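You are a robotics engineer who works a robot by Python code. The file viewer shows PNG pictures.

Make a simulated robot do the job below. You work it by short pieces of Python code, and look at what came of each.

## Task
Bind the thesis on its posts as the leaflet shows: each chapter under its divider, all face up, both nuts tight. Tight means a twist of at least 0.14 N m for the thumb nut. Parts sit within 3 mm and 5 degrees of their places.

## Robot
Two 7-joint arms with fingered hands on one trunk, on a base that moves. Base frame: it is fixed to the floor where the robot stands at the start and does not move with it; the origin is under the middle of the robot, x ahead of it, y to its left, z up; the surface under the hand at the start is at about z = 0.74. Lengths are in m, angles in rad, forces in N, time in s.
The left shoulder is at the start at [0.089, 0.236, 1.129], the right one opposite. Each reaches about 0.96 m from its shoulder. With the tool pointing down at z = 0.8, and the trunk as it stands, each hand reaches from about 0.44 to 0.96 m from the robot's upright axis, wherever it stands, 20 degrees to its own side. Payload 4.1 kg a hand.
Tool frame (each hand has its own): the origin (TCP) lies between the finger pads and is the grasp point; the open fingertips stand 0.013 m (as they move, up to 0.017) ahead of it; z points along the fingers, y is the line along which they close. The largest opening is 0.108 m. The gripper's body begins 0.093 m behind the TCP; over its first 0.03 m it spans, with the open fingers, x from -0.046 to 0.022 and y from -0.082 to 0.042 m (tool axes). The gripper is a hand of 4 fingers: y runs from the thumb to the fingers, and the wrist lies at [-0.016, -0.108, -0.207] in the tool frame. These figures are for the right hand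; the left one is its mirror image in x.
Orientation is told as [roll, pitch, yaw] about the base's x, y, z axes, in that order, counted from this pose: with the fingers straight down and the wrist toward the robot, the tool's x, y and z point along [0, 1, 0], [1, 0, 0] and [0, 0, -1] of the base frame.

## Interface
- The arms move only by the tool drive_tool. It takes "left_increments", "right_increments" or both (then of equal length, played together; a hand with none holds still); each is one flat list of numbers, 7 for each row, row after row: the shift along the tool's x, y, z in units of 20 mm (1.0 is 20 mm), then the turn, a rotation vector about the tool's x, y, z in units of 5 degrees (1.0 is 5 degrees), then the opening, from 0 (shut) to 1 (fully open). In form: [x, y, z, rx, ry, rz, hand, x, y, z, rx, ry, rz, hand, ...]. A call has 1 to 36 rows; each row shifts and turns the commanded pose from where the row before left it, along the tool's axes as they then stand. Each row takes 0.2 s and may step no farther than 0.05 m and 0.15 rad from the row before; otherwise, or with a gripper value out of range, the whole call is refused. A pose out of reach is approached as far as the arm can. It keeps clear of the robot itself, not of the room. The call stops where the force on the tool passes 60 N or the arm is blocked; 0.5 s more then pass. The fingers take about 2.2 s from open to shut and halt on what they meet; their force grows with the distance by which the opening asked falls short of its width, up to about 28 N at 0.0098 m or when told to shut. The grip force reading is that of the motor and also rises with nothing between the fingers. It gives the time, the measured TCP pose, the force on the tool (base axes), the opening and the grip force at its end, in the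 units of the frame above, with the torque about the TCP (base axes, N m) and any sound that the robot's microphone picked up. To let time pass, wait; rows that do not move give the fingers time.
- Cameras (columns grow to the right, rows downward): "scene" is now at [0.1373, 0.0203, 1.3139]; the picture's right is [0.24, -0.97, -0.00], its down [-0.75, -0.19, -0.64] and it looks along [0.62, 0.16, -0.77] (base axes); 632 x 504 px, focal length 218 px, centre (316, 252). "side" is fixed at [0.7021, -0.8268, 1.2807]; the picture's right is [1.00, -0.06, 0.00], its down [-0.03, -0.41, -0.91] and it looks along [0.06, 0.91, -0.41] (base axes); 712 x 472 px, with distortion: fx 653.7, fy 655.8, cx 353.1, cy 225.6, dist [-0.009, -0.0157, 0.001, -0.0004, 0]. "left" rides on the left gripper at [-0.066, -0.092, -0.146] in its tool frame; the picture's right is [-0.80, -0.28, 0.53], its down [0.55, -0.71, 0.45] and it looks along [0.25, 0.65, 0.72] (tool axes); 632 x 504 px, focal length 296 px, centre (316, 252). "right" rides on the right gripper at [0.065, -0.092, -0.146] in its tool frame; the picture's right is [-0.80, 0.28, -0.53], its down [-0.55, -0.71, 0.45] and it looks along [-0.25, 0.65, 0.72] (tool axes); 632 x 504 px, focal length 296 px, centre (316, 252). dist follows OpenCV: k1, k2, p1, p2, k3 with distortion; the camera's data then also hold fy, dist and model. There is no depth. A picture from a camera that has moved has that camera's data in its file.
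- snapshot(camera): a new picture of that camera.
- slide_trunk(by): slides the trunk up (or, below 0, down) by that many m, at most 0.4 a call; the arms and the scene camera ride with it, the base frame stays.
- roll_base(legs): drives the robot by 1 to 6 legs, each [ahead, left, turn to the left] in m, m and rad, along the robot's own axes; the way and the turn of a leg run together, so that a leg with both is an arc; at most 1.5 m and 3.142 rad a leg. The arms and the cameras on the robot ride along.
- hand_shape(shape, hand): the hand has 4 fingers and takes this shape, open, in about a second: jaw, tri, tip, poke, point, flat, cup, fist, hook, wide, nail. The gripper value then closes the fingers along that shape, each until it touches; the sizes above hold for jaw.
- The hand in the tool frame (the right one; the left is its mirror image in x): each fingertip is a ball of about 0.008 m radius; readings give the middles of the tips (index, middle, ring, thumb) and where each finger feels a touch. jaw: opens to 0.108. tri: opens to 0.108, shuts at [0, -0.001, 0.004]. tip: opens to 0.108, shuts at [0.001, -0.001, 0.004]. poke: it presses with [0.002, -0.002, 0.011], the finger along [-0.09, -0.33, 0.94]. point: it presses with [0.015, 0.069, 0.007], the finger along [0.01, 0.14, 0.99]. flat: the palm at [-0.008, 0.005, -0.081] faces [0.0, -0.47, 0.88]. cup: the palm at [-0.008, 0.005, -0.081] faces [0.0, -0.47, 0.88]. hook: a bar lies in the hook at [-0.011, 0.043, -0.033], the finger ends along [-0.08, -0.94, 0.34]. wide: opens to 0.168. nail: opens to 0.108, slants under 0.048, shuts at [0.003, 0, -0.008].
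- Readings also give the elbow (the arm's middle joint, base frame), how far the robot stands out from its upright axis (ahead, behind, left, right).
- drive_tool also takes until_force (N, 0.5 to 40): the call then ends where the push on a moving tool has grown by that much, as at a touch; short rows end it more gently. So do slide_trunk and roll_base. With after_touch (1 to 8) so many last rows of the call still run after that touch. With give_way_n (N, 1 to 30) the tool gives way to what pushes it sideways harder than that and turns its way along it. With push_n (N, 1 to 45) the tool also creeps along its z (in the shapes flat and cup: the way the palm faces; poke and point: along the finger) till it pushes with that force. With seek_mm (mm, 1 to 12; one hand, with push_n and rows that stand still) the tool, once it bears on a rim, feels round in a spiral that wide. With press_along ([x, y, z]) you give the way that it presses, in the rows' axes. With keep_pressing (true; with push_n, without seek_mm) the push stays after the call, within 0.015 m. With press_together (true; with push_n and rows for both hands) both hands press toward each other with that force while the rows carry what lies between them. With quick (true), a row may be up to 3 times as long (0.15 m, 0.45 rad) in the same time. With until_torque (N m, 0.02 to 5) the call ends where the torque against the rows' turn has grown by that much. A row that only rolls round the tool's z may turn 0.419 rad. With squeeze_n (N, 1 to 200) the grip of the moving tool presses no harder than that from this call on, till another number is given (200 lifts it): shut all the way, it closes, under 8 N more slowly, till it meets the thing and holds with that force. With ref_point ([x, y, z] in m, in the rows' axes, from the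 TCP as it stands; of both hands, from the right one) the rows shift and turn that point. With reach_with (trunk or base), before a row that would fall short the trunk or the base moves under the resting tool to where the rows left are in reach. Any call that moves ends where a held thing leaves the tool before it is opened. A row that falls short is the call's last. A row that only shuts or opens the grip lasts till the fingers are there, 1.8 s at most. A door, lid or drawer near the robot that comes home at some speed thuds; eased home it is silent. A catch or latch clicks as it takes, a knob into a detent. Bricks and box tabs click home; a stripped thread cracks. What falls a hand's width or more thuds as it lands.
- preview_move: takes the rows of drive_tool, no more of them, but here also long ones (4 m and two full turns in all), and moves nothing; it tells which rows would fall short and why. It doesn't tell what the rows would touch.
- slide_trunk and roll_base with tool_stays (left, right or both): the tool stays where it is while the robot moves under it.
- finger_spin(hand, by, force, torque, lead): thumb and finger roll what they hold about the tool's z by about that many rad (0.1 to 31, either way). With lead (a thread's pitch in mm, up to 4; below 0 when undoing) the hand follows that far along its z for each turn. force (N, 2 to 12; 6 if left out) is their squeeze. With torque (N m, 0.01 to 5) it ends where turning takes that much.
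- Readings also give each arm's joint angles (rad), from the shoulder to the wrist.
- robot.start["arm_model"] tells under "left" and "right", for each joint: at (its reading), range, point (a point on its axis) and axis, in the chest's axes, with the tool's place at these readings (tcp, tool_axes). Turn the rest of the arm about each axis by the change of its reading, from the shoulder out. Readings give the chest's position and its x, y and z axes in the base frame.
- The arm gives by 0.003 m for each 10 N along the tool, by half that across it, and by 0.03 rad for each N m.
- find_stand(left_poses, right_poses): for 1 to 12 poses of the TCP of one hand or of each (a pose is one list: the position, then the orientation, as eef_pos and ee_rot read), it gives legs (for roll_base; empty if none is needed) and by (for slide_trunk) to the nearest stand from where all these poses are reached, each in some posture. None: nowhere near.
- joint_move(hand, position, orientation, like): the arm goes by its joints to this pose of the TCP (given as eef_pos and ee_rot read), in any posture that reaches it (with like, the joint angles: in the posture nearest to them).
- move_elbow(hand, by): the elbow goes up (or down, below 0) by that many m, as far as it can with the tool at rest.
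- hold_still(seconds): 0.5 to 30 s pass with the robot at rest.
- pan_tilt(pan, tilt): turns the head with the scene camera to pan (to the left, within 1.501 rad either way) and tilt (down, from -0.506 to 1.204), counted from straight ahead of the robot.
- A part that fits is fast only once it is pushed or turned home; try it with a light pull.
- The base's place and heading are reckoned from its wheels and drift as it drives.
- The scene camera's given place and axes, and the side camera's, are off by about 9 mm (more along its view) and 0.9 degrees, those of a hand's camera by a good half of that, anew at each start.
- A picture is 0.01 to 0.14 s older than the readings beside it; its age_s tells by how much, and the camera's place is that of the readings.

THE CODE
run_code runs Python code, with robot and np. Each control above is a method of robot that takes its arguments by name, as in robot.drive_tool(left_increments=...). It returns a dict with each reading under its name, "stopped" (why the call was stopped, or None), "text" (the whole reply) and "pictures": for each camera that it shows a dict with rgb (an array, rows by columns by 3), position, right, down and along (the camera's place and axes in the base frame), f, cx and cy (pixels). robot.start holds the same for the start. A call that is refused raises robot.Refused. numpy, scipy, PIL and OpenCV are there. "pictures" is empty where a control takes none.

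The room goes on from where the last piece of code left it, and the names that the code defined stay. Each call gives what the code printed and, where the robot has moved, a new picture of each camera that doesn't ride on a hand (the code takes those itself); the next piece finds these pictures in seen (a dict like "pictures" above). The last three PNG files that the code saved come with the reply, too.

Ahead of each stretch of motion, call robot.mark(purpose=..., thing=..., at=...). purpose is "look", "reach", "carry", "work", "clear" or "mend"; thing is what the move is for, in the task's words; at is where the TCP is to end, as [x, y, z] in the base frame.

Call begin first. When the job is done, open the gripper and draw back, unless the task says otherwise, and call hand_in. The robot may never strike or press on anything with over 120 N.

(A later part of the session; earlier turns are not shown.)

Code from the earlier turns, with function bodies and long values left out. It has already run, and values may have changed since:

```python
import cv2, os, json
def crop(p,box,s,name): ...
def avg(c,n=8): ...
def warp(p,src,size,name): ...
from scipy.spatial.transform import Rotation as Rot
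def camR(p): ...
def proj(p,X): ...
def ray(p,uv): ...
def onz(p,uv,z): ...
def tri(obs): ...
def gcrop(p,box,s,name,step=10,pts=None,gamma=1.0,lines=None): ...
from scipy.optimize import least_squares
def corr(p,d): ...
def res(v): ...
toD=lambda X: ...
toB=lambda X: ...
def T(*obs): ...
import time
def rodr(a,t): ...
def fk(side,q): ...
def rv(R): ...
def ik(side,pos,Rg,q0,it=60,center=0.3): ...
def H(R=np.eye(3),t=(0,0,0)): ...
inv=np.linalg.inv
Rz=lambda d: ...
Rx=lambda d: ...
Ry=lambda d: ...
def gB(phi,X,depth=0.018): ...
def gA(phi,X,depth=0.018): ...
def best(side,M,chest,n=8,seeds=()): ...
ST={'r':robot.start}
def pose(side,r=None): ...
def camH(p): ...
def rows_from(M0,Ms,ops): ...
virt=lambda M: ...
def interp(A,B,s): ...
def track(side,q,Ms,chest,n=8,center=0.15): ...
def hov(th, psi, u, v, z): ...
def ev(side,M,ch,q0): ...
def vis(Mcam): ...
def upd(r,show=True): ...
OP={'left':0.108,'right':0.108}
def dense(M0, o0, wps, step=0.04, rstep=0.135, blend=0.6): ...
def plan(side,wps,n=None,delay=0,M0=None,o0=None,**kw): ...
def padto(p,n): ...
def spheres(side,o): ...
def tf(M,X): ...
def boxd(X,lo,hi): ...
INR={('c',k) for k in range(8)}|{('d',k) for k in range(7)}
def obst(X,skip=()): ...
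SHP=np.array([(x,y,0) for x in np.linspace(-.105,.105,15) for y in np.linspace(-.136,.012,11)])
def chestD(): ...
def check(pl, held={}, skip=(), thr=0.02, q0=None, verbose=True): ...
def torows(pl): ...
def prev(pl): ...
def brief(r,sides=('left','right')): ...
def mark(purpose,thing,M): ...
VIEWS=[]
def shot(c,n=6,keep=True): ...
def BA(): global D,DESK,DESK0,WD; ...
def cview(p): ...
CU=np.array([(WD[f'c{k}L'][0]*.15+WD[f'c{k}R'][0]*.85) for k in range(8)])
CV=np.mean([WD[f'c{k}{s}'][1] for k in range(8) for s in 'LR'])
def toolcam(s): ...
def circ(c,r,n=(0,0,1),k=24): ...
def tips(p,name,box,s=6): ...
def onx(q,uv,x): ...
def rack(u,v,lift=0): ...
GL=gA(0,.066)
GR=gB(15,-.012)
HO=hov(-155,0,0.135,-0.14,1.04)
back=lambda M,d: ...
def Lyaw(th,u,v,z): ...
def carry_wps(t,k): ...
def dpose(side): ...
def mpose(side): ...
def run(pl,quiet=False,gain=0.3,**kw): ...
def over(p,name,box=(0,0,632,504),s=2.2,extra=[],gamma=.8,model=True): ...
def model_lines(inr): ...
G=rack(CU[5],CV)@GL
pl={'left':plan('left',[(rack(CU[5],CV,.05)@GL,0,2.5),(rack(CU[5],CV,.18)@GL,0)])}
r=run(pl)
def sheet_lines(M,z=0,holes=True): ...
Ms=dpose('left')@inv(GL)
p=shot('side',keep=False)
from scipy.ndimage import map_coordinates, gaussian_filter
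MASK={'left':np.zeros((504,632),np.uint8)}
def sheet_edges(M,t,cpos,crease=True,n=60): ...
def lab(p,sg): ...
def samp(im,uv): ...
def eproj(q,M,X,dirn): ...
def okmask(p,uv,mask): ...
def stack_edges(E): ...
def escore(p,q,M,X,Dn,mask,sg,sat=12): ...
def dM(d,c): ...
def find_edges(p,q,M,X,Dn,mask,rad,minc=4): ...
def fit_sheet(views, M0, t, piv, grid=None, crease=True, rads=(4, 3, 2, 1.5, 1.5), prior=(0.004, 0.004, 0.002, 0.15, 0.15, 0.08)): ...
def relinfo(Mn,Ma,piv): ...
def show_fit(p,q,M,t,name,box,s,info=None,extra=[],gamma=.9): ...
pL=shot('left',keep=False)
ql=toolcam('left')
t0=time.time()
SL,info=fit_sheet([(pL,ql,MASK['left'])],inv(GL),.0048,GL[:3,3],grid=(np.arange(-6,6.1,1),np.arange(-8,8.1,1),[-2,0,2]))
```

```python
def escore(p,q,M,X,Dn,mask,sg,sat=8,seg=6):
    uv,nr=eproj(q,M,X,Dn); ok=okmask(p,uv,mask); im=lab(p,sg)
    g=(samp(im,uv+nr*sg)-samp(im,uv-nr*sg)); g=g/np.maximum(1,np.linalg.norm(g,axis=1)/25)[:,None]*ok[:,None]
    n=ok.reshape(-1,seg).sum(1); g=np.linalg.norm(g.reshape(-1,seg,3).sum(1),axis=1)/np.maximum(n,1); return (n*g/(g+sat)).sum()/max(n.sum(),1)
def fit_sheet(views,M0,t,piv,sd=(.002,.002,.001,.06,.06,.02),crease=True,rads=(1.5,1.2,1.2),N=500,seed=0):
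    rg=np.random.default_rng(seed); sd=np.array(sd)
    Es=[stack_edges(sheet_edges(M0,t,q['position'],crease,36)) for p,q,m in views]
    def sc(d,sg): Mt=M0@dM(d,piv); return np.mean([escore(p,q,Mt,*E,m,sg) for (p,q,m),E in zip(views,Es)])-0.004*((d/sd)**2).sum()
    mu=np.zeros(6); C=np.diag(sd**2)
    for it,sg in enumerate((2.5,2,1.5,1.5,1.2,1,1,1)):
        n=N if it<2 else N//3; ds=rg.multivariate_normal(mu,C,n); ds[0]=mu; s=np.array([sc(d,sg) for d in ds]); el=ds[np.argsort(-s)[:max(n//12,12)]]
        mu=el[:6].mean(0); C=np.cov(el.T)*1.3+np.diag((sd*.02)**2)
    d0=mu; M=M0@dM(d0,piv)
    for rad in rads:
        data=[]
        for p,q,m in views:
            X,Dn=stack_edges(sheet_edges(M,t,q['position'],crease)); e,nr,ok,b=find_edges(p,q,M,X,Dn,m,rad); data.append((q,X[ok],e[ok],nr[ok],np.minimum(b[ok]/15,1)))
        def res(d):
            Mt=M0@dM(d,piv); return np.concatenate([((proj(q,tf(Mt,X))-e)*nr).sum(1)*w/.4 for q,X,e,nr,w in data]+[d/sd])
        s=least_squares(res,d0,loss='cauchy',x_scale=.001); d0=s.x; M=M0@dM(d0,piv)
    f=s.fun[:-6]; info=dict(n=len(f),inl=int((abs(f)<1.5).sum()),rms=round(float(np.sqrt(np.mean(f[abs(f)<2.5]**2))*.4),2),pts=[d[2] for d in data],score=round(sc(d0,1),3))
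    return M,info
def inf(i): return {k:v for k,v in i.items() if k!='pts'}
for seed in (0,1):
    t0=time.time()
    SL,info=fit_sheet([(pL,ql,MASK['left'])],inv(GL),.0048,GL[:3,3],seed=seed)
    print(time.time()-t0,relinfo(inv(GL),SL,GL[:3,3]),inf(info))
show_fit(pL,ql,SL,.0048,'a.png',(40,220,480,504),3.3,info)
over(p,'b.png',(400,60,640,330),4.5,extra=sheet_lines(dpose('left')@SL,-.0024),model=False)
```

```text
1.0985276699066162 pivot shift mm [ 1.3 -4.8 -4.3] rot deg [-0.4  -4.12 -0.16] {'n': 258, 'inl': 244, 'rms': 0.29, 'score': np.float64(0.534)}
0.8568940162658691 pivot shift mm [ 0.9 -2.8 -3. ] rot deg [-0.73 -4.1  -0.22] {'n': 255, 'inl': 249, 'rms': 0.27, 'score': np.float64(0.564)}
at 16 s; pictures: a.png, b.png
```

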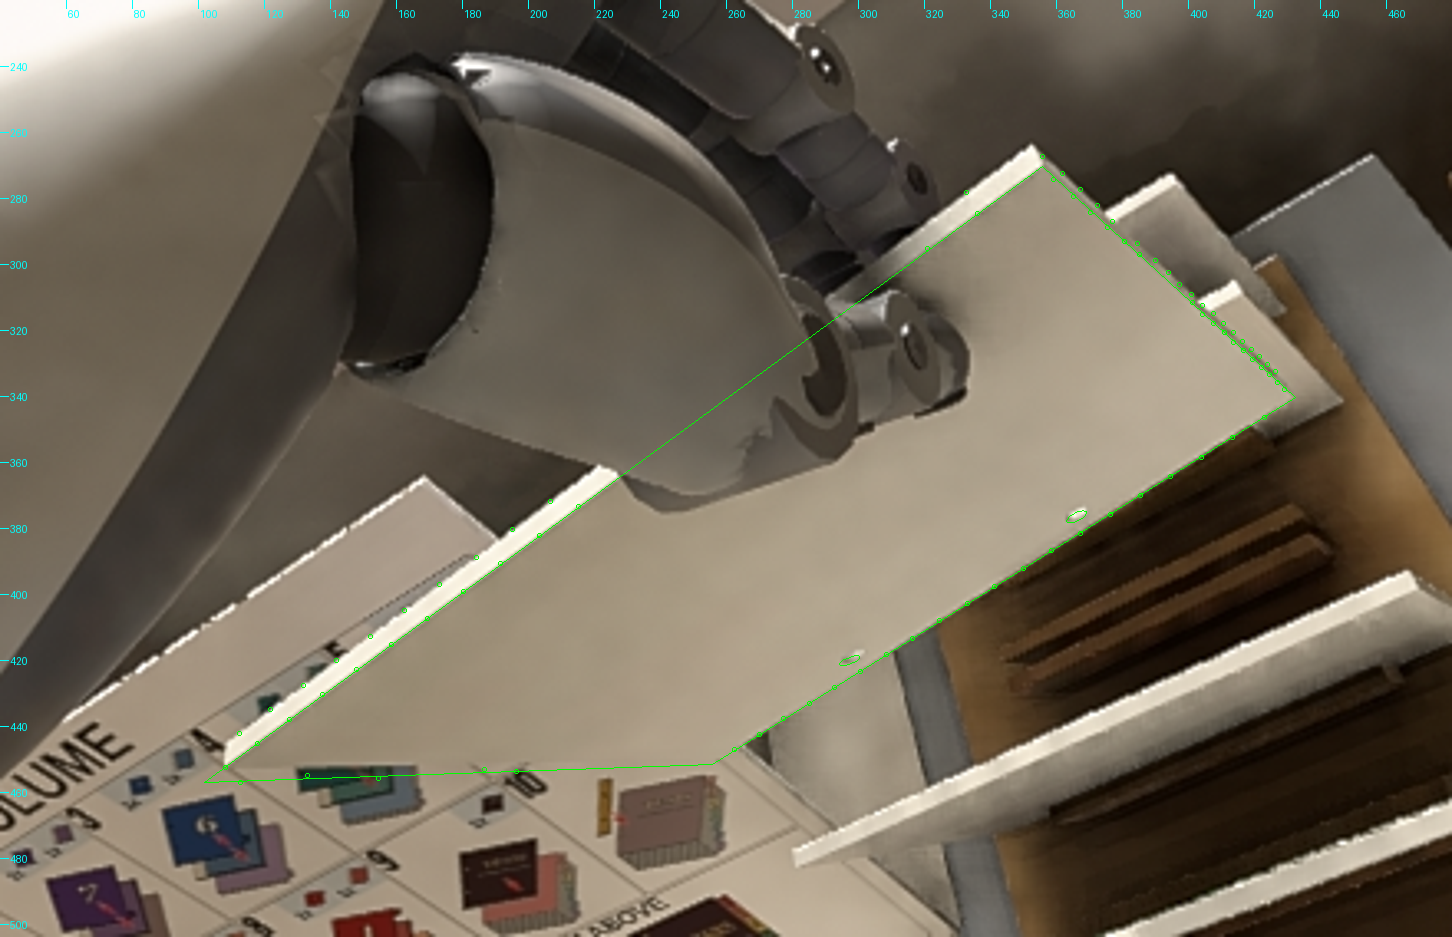

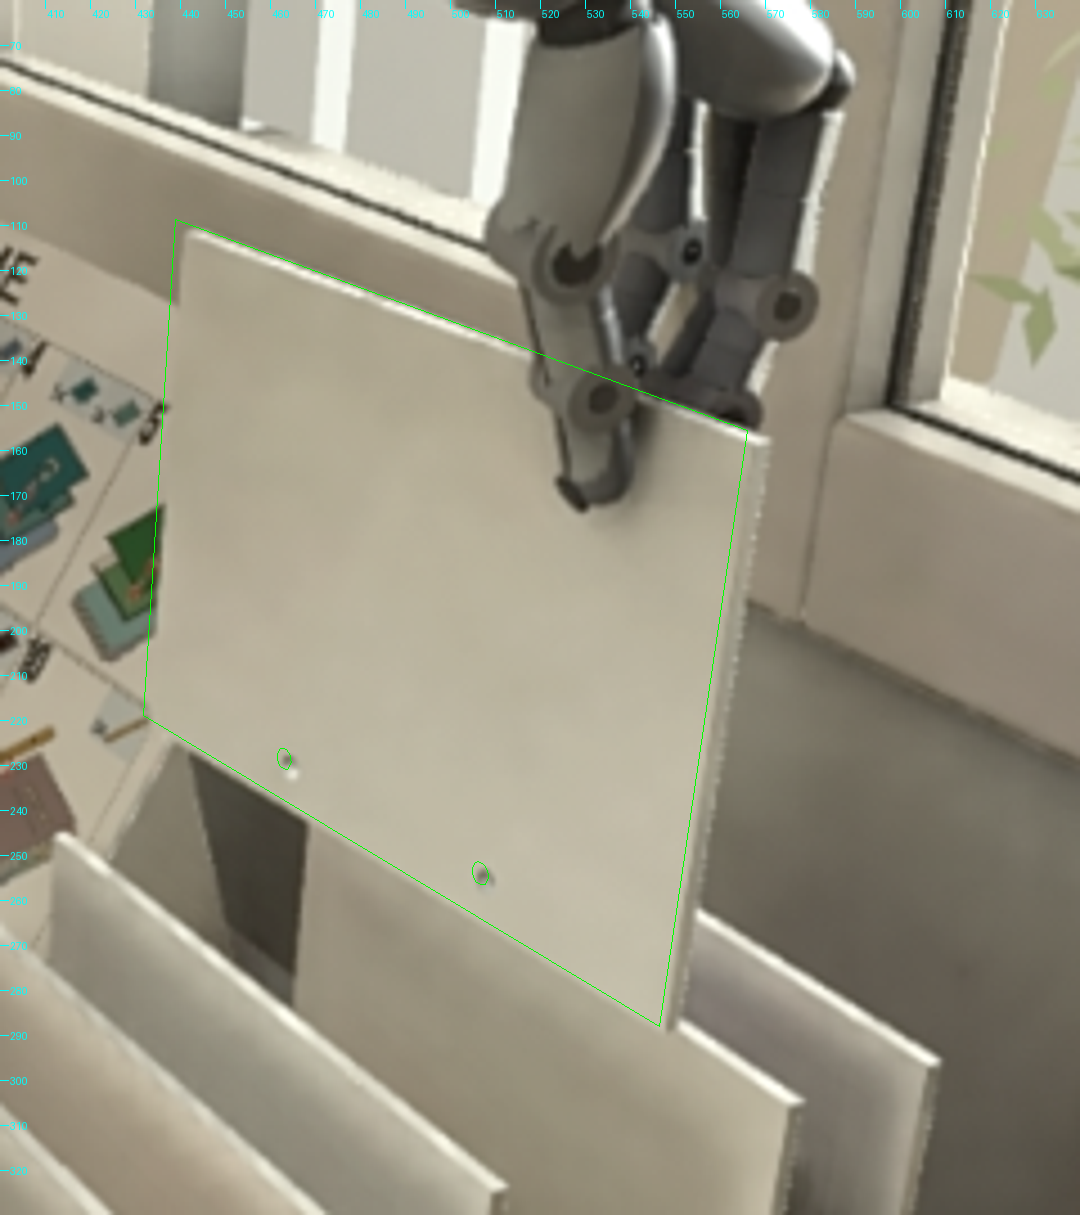

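```python
def fit_sheet(views,M0,t,piv,sd=(.002,.002,.0004,.06,.06,.02),crease=True,rads=(1.5,1.2,1.2),N=500,seed=0):
    rg=np.random.default_rng(seed); sd=np.array(sd)
    Es=[stack_edges(sheet_edges(M0,t,q['position'],crease,36)) for p,q,m in views]
    def sc(d,sg): Mt=M0@dM(d,piv); return np.mean([escore(p,q,Mt,*E,m,sg) for (p,q,m),E in zip(views,Es)])-0.004*((d/sd)**2).sum()
    mu=np.zeros(6); C=np.diag(sd**2)
    for it,sg in enumerate((2.5,2,1.5,1.5,1.2,1,1,1,1,1) if N else ()):
        n=N if it<2 else N//3; ds=rg.multivariate_normal(mu,C,n); ds[0]=mu; s=np.array([sc(d,sg) for d in ds]); el=ds[np.argsort(-s)[:max(n//12,12)]]
        mu=el[:6].mean(0); C=np.cov(el.T)*1.5+np.diag((sd*.03)**2)
    d0=mu; M=M0@dM(d0,piv)
    for rad in rads:
        data=[]
        for p,q,m in views:
            X,Dn=stack_edges(sheet_edges(M,t,q['position'],crease)); e,nr,ok,b=find_edges(p,q,M,X,Dn,m,rad); data.append((q,X[ok],e[ok],nr[ok],np.minimum(b[ok]/15,1)))
        def res(d):
            Mt=M0@dM(d,piv); r=np.concatenate([((proj(q,tf(Mt,X))-e)*nr).sum(1)*w/.4 for q,X,e,nr,w in data]); return np.r_[np.sign(r)*np.sqrt(np.log1p(r*r))*.5,d/sd]
        s=least_squares(res,d0,x_scale=.001); d0=s.x; M=M0@dM(d0,piv)
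    f=np.sqrt(np.expm1((s.fun[:-6]*2)**2)); info=dict(n=len(f),inl=int((abs(f)<1.5).sum()),rms=round(float(np.sqrt(np.mean(f[abs(f)<2.5]**2))*.4),2),pts=[d[2] for d in data],score=round(float(sc(d0,1)),3))
    return M,info
SL,info=fit_sheet([(pL,ql,MASK['left'])],inv(GL),.0048,GL[:3,3]); print(relinfo(inv(GL),SL,GL[:3,3]),inf(info))
def check(pl,held={},skip=(),thr=0.02,q0=None,verbose=True):
    n=max(len(p) for p in pl.values()); low={}; ch=chestD(); q={s:np.array((q0 or {}).get(s,ST['r'][s+'_joint angles'])) for s in ('left','right')}; mm={s:(9,0) for s in q}
    def put(k,d,i):
        if d<low.get(k,(9,))[0]: low[k]=(d,i)
    for i in range(n):
        B={}
        for s in ('left','right'):
            M,o=pl[s][min(i,len(pl[s])-1)] if s in pl else (dpose(s),OP[s])
            sp=spheres(s,o); X=tf(M,sp[:,:3]); rr=sp[:,3]
            Mc=inv(ch)@M; q[s],err,mg,pts=ik(s,Mc[:3,3],Mc[:3,:3],q[s],it=11,center=.06 if s in pl else 0); mm[s]=(min(mm[s][0],mg),max(mm[s][1],err))
            ax=ch[:3,:3]@fk(s,q[s])[3][5]; pts=tf(ch,pts); w=pts[5]+.06*ax
            fa=np.array([pts[4]*(1-f)+w*f for f in (0,.25,.5,.75,1)]+[pts[3]])
            X=np.r_[X,fa]; rr=np.r_[rr,[.05,.045,.042,.042,.045],.06]; B[s]=(X,rr)
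            if s in pl:
                for k,d in obst(X,skip).items(): put((s,k),(d-rr).min(),i)
            if s in held:
                Y=tf(M@inv(held[s]),SHP); B[s+'s']=Y
                for k,d in obst(Y,skip).items(): put((s+' sheet',k),d.min(),i)
        put(('hands',''),(np.linalg.norm(B['left'][0][:,None]-B['right'][0][None],axis=2)-B['left'][1][:,None]-B['right'][1][None]).min(),i)
        for s,t in (('left','right'),('right','left')):
            if s in held: put((s+' sheet',t),(np.linalg.norm(B[s+'s'][:,None]-B[t][0][None],axis=2)-B[t][1][None]).min(),i)
    if verbose:
        print(' rows',n,'near:',{' '.join(k):(round(v[0]*1000),v[1]) for k,v in low.items() if v[0]<thr},[(s,'margin %.2f err %.4f'%mm[s]) for s in pl])
    return low,q
M,w=carry_wps('c',5); w=w[2:-1]+[(HO@inv(SL),0)]
pl={'left':plan('left',w)}; n=len(pl['left'])
PRER=back(HO@GR,.04)
pr_=plan('right',[(H(t=(-.07,-.1,.03))@PRER,.03),(PRER,.024)]); pl['right']=[(dpose('right'),OP['right'])]*(n+3-len(pr_))+pr_
check(pl,held={'left':inv(SL)},thr=.06); prev(pl)
```

```text
pivot shift mm [ 0.3  0.8 -0.5] rot deg [-1.31 -4.14 -0.24] {'n': 265, 'inl': 259, 'rms': 0.25, 'score': 0.616}
 rows 26 near: {'left sheet leaflet': (30, 5), 'left sheet c0': (40, 12), 'left sheet c3': (27, 19), 'left sheet c6': (57, 7), 'left sheet c2': (35, 20), 'left sheet c4': (35, 2), 'left sheet c1': (38, 12), 'hands ': (32, 25), 'left sheet right': (12, 23)} [('left', 'margin 0.29 err 0.0000'), ('right', 'margin 0.24 err 0.0000')]
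 preview: ['every row is in reach']
at 16 s; pictures: scene, side
```

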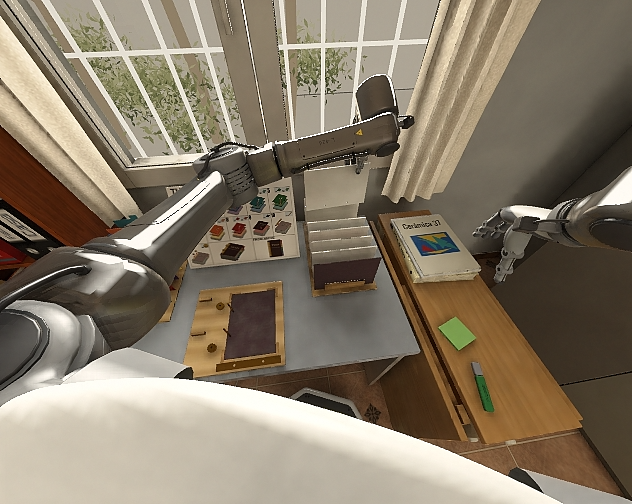

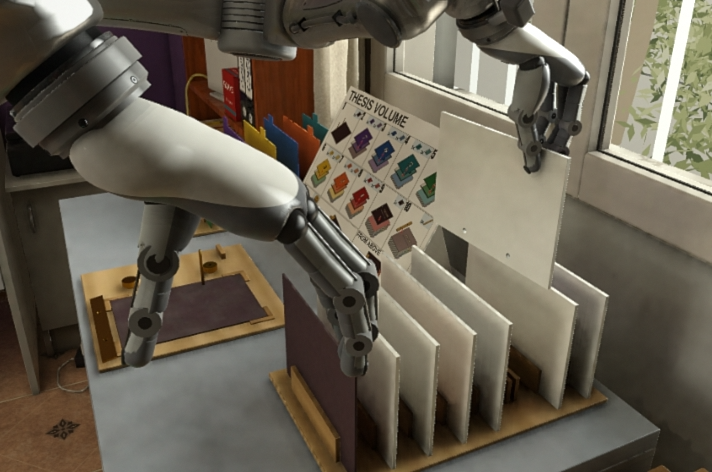

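```python
pl['right']=[(dpose('right'),OP['right'])]*(n+5-len(pr_))+pr_
mark('carry','chapter 7 (purple), passed to the right hand',HO@GR)
r=run(pl)
pL=shot('left',keep=False); pR=shot('right'); pS=shot('side',keep=False)
SL2,info=fit_sheet([(pL,ql,MASK['left'])],inv(GL),.0048,GL[:3,3]); print(relinfo(inv(GL),SL2,GL[:3,3]),inf(info))
show_fit(pL,ql,SL2,.0048,'a.png',(0,100,632,504),2.3,info)
Ms=dpose('left')@SL2
over(pR,'b.png',extra=sheet_lines(Ms,.0024))
over(pS,'c.png',(150,0,450,300),4,extra=sheet_lines(Ms,.0024),model=False)
```

```text
left at [ 0.1067 -0.0812  1.0215] err mm [-0.  -0.5 -1.3] deg [-0.    0.01 -0.13] F [-0.3  0.2 -1.2] open 0.0001 grip 28.0 q [ 0.79  1.28 -0.53  2.08  2.24 -1.72 -1.35]
   right at [ 0.1414 -0.16    1.0611] err mm [-3.   0.3  0.5] deg [-0.13  0.32 -0.  ] F [ 0.   0.  -0.6] open 0.0262 grip 0.0 q [ 1.34  0.22 -0.87  1.52 -2.04  1.29 -2.45]
 t 22.5 stopped: None ['left_touch: [[-0.007, 0.004, 0.0041], [0.0087, 0.0017, 0.0046], [0.0259, -0.001, -0.0013], [0.0, -0.0011, 0.003]]']
pivot shift mm [-0.4  0.6 -0.2] rot deg [-2.28 -8.26 -2.72] {'n': 289, 'inl': 231, 'rms': 0.28, 'score': 0.673}
at 23 s; pictures: scene, side, a.png, b.png, c.png
```

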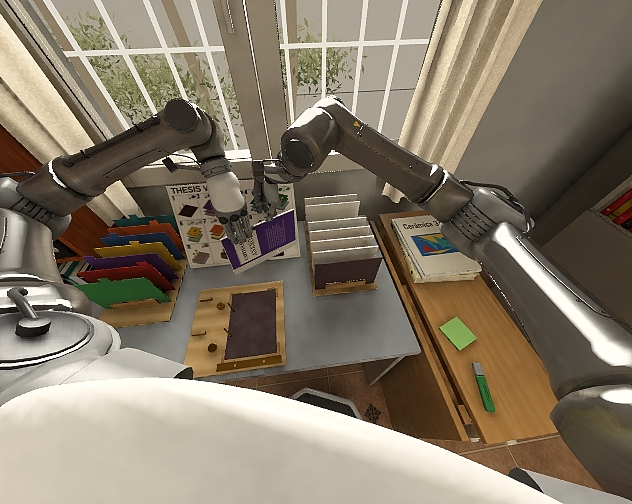

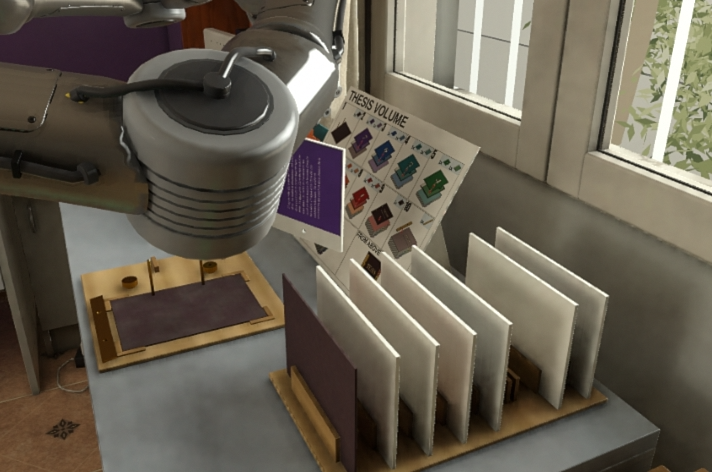

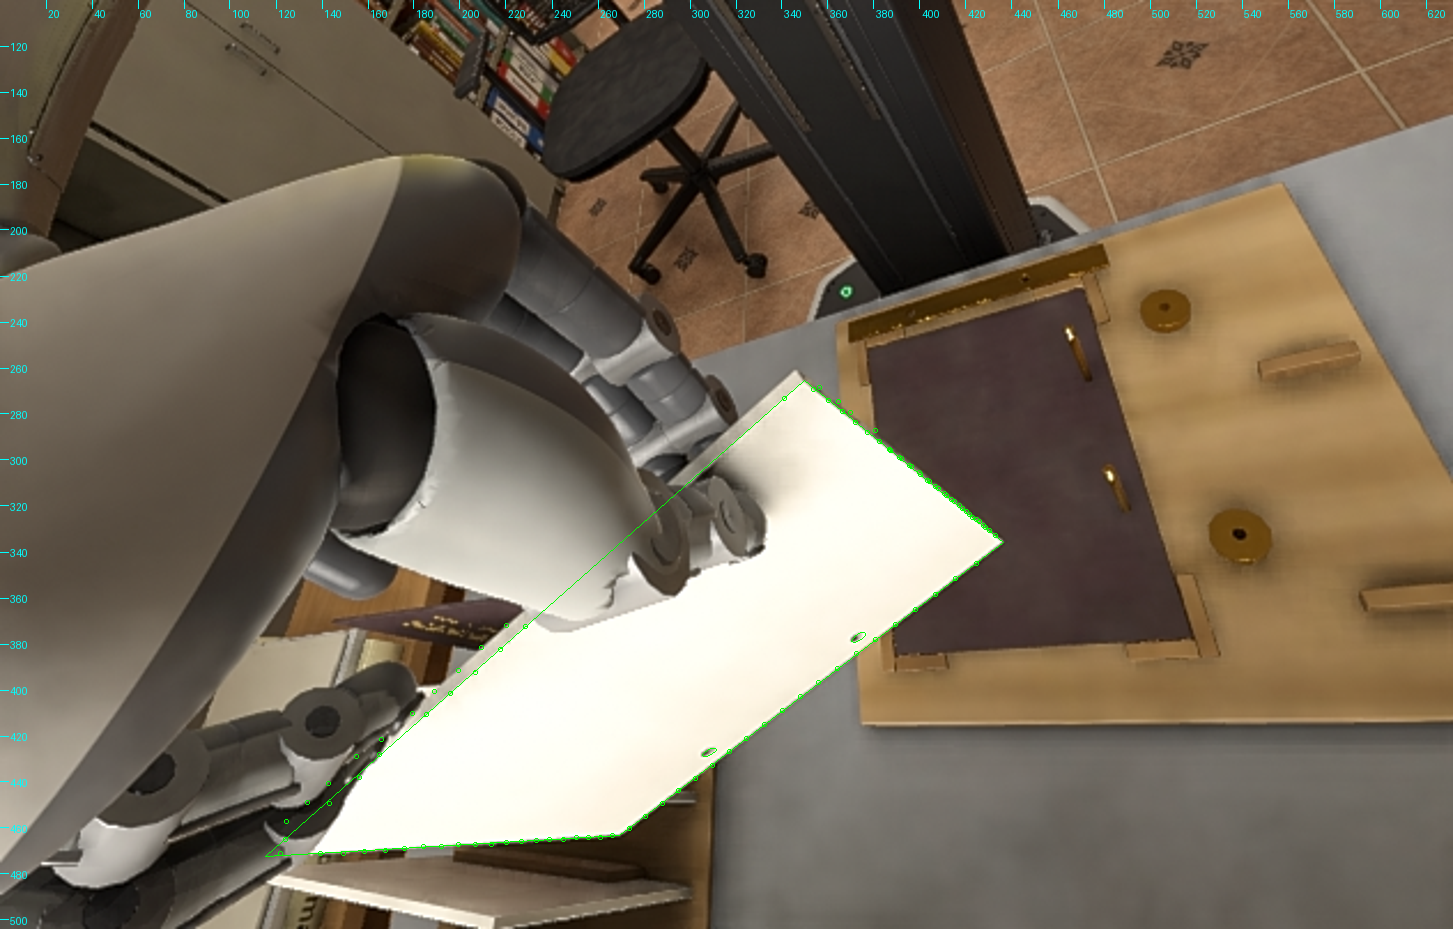

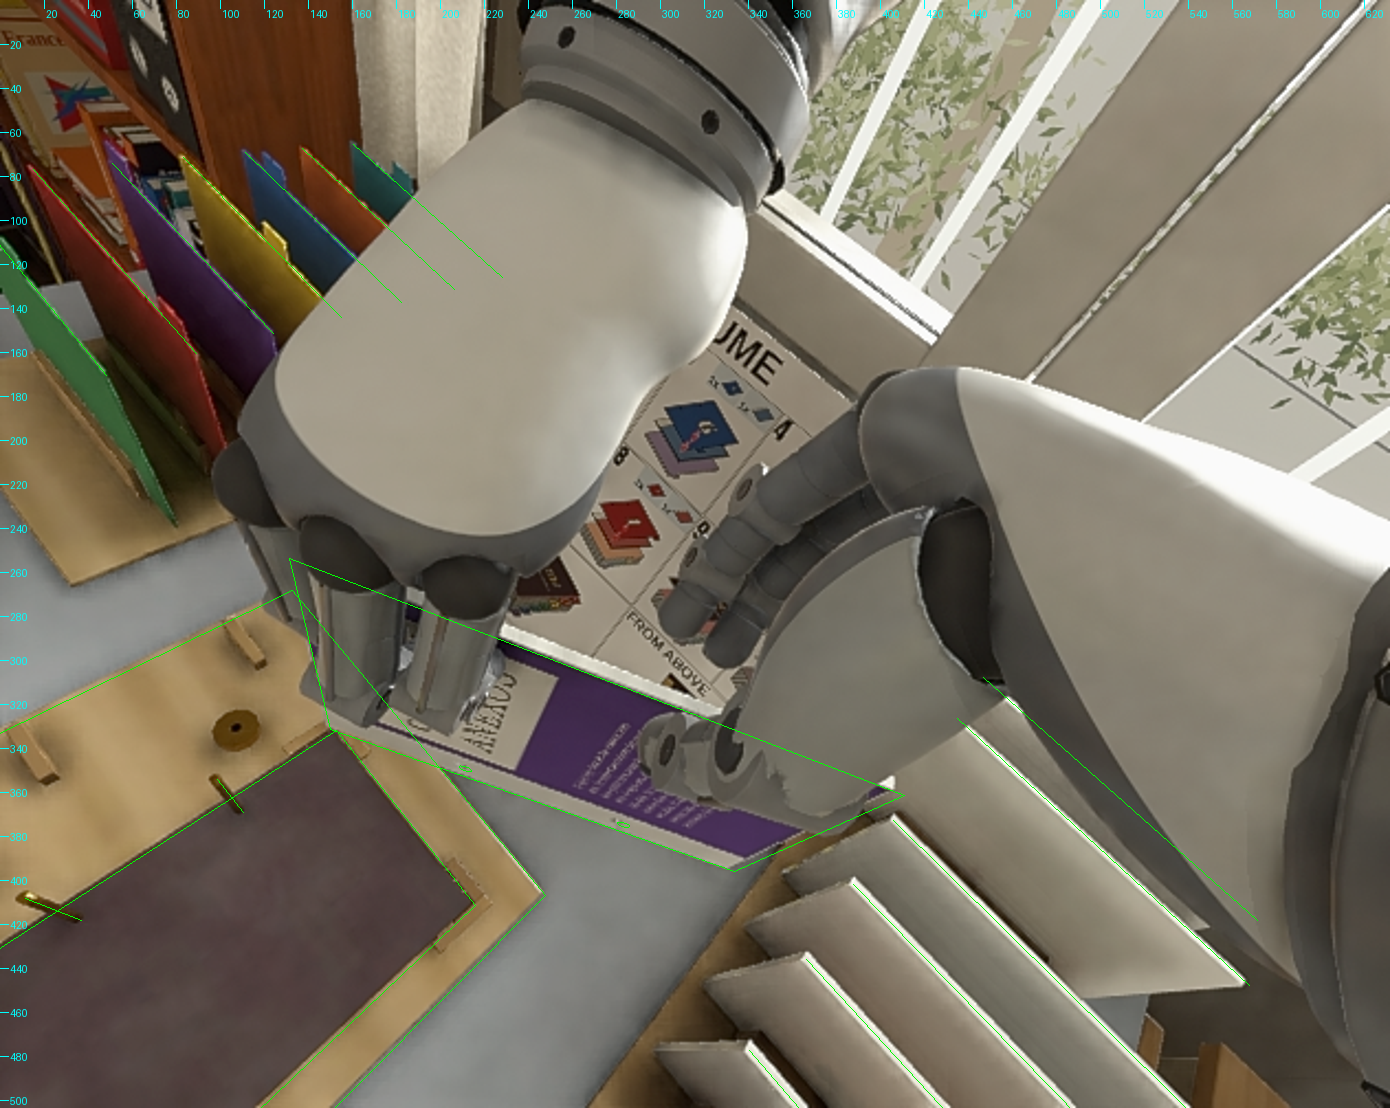

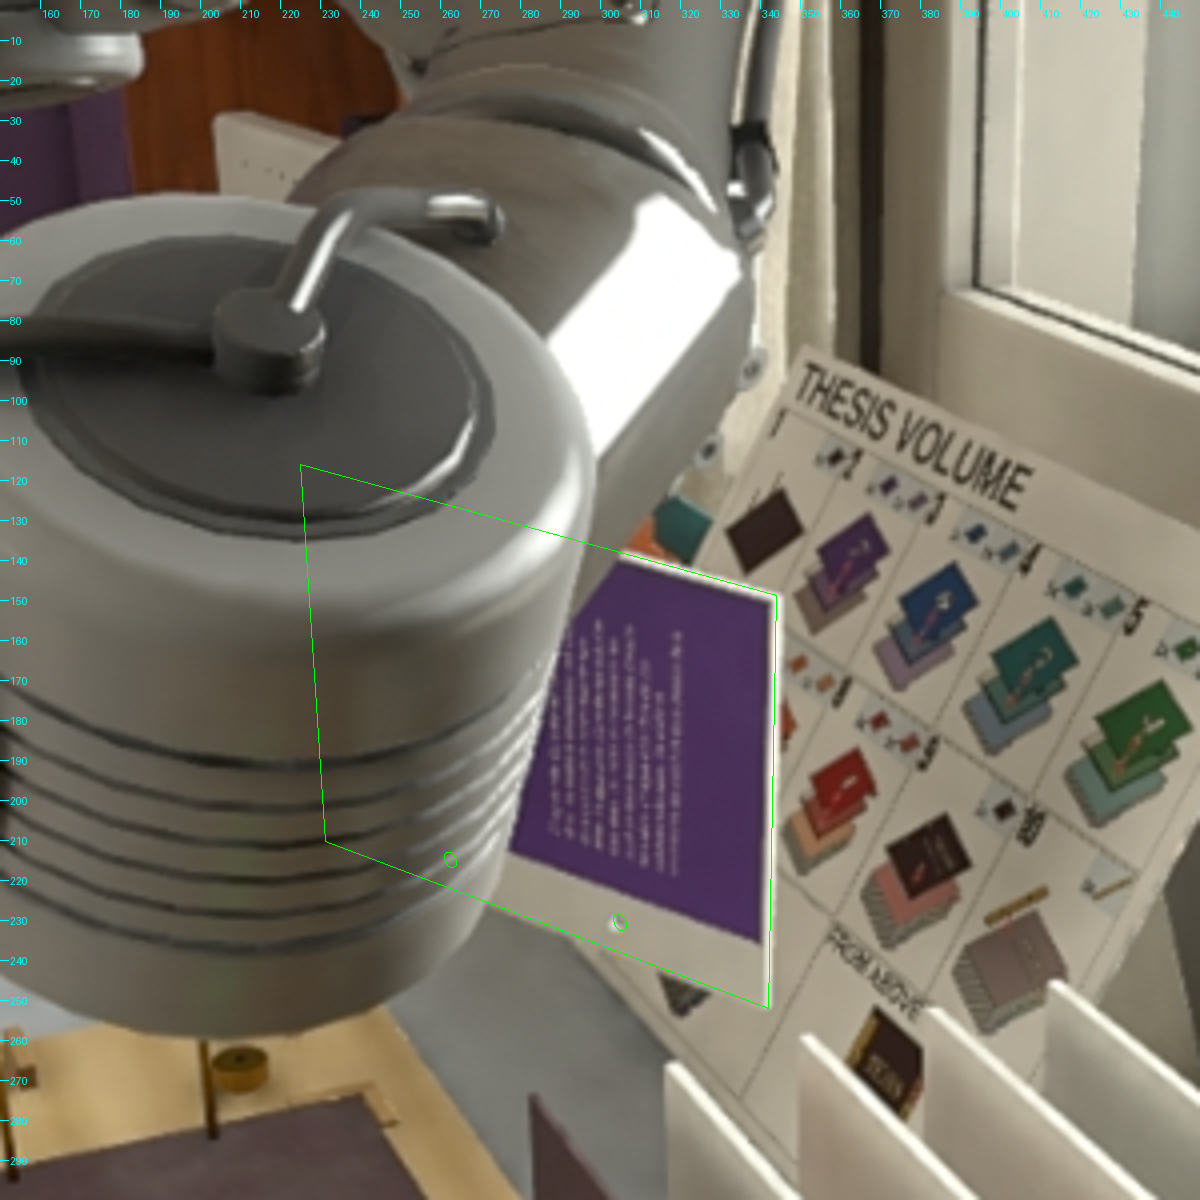

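```python
print(ST['r']['left_fingertips'])
mark('reach','chapter 7 (purple), fore edge',HO@GR)
r=robot.hand_shape(shape='tri',hand='right'); ST['r']=r; OP['right']=0.108
print(r['time_s'],r['right_fingertips'],r['right_opening'],r['left_fingertips'],r['left_touch'])
pL2=shot('left',3,keep=False); pR2=shot('right',3,keep=False)
SL3,info=fit_sheet([(pL2,ql,MASK['left'])],SL2,.0048,GL[:3,3],sd=(.001,.001,.0004,.03,.03,.02),N=200); print(relinfo(inv(GL),SL3,GL[:3,3]),inf(info))
gcrop(pR2,(0,0,632,504),2,'a.png',20); gcrop(pL2,(0,0,632,504),2,'b.png',20)
```

```text
[[-0.0062, 0.0085, 0.0036], [0.0103, 0.0071, 0.0043], [0.027, 0.0052, -0.0013], [-0.0012, -0.0068, 0.0028]]
23.4 [[0.0104, 0.0605, 0.0039], [-0.0095, 0.0601, 0.0042], [-0.0271, -0.01, -0.0543], [-0.0064, -0.0605, 0.0012]] 0.1021 [[-0.0062, 0.0085, 0.0036], [0.0103, 0.0071, 0.0043], [0.027, 0.0052, -0.0013], [-0.0012, -0.0068, 0.0028]] [[-0.0072, 0.0036, 0.004], [0.0092, 0.0011, 0.0026], [0.0262, -0.0003, -0.0011], [-0.0009, -0.0013, 0.003]]
pivot shift mm [-0.3  0.4 -0.2] rot deg [-2.14 -8.15 -2.53] {'n': 291, 'inl': 246, 'rms': 0.26, 'score': 0.722}
at 23 s; pictures: scene, side, a.png, b.png
```

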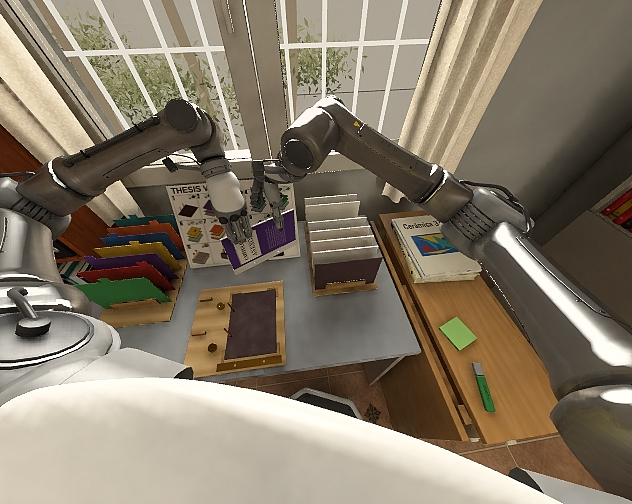

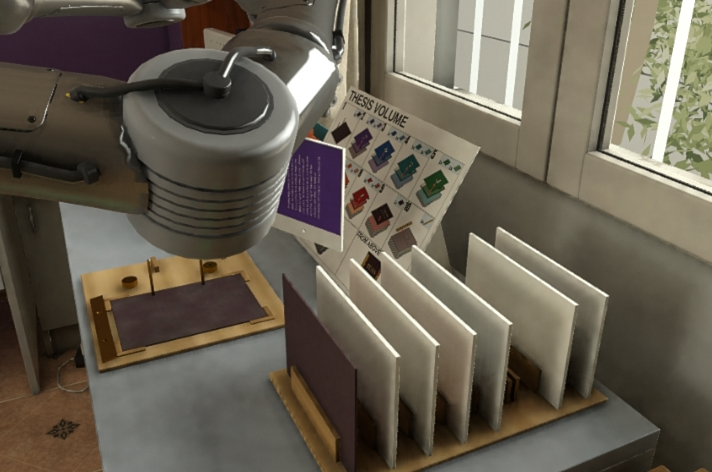

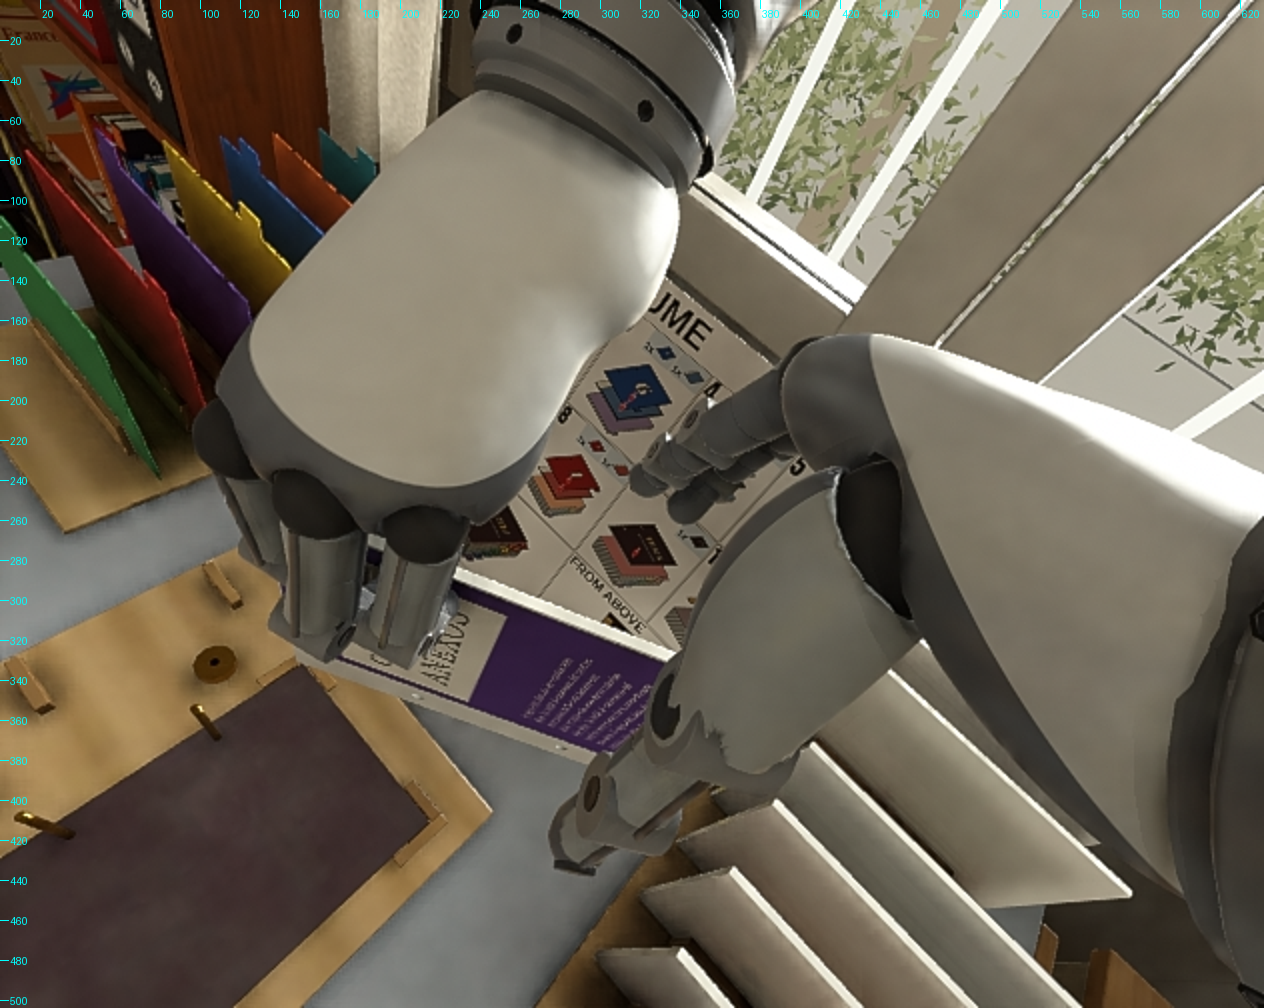

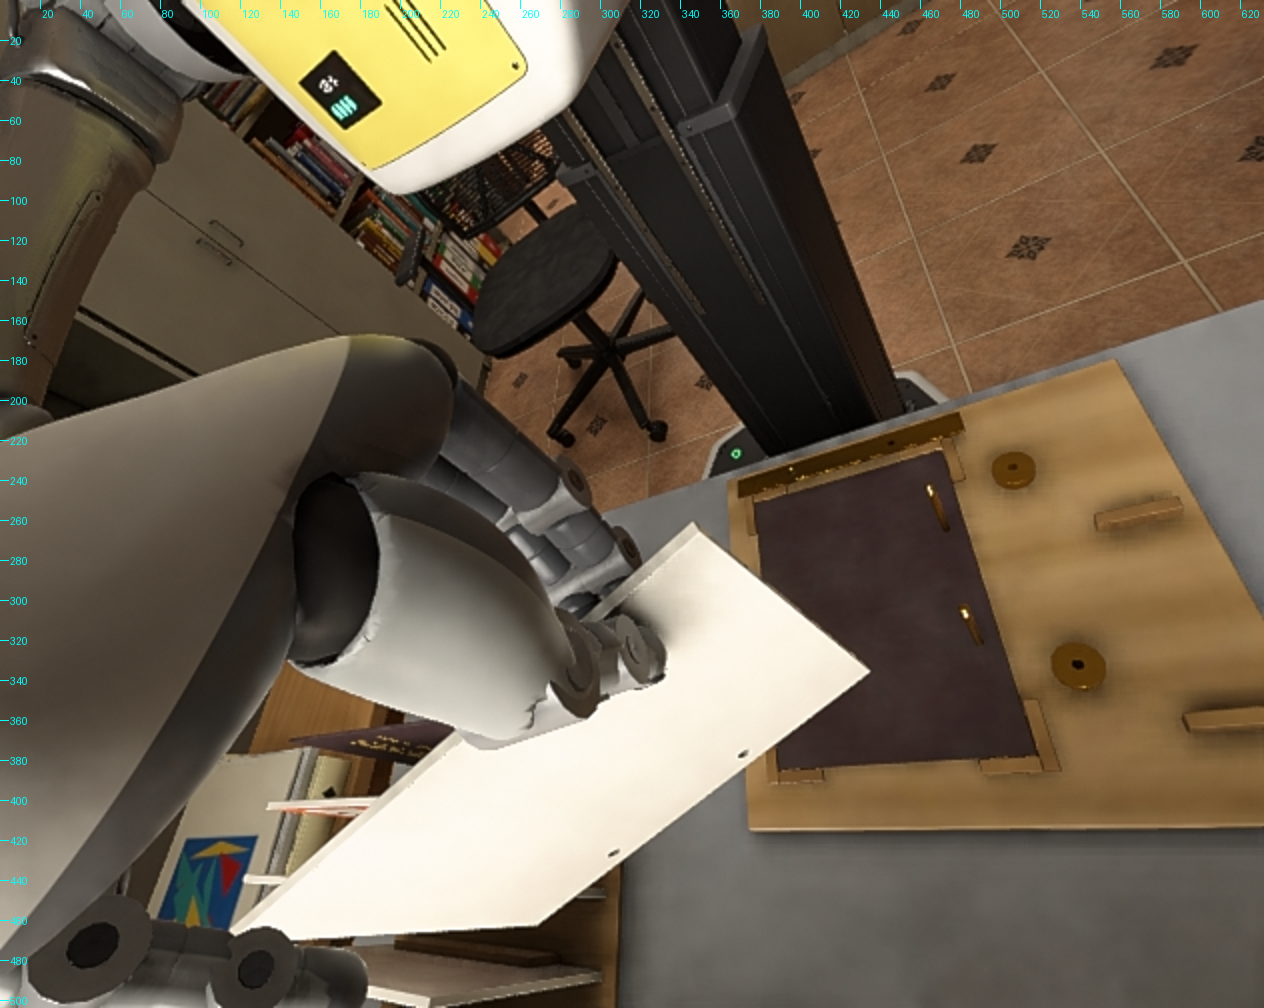

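```python
VIEWS.append(pL); 
gcrop(pL,(440,220,560,400),8,'a.png',gamma=.7); gcrop(pR,(0,290,130,440),9,'b.png',gamma=.7); gcrop(pR,(110,250,260,450),7,'c.png',gamma=.7)
```

```text
at 23 s; pictures: a.png, b.png, c.png
```

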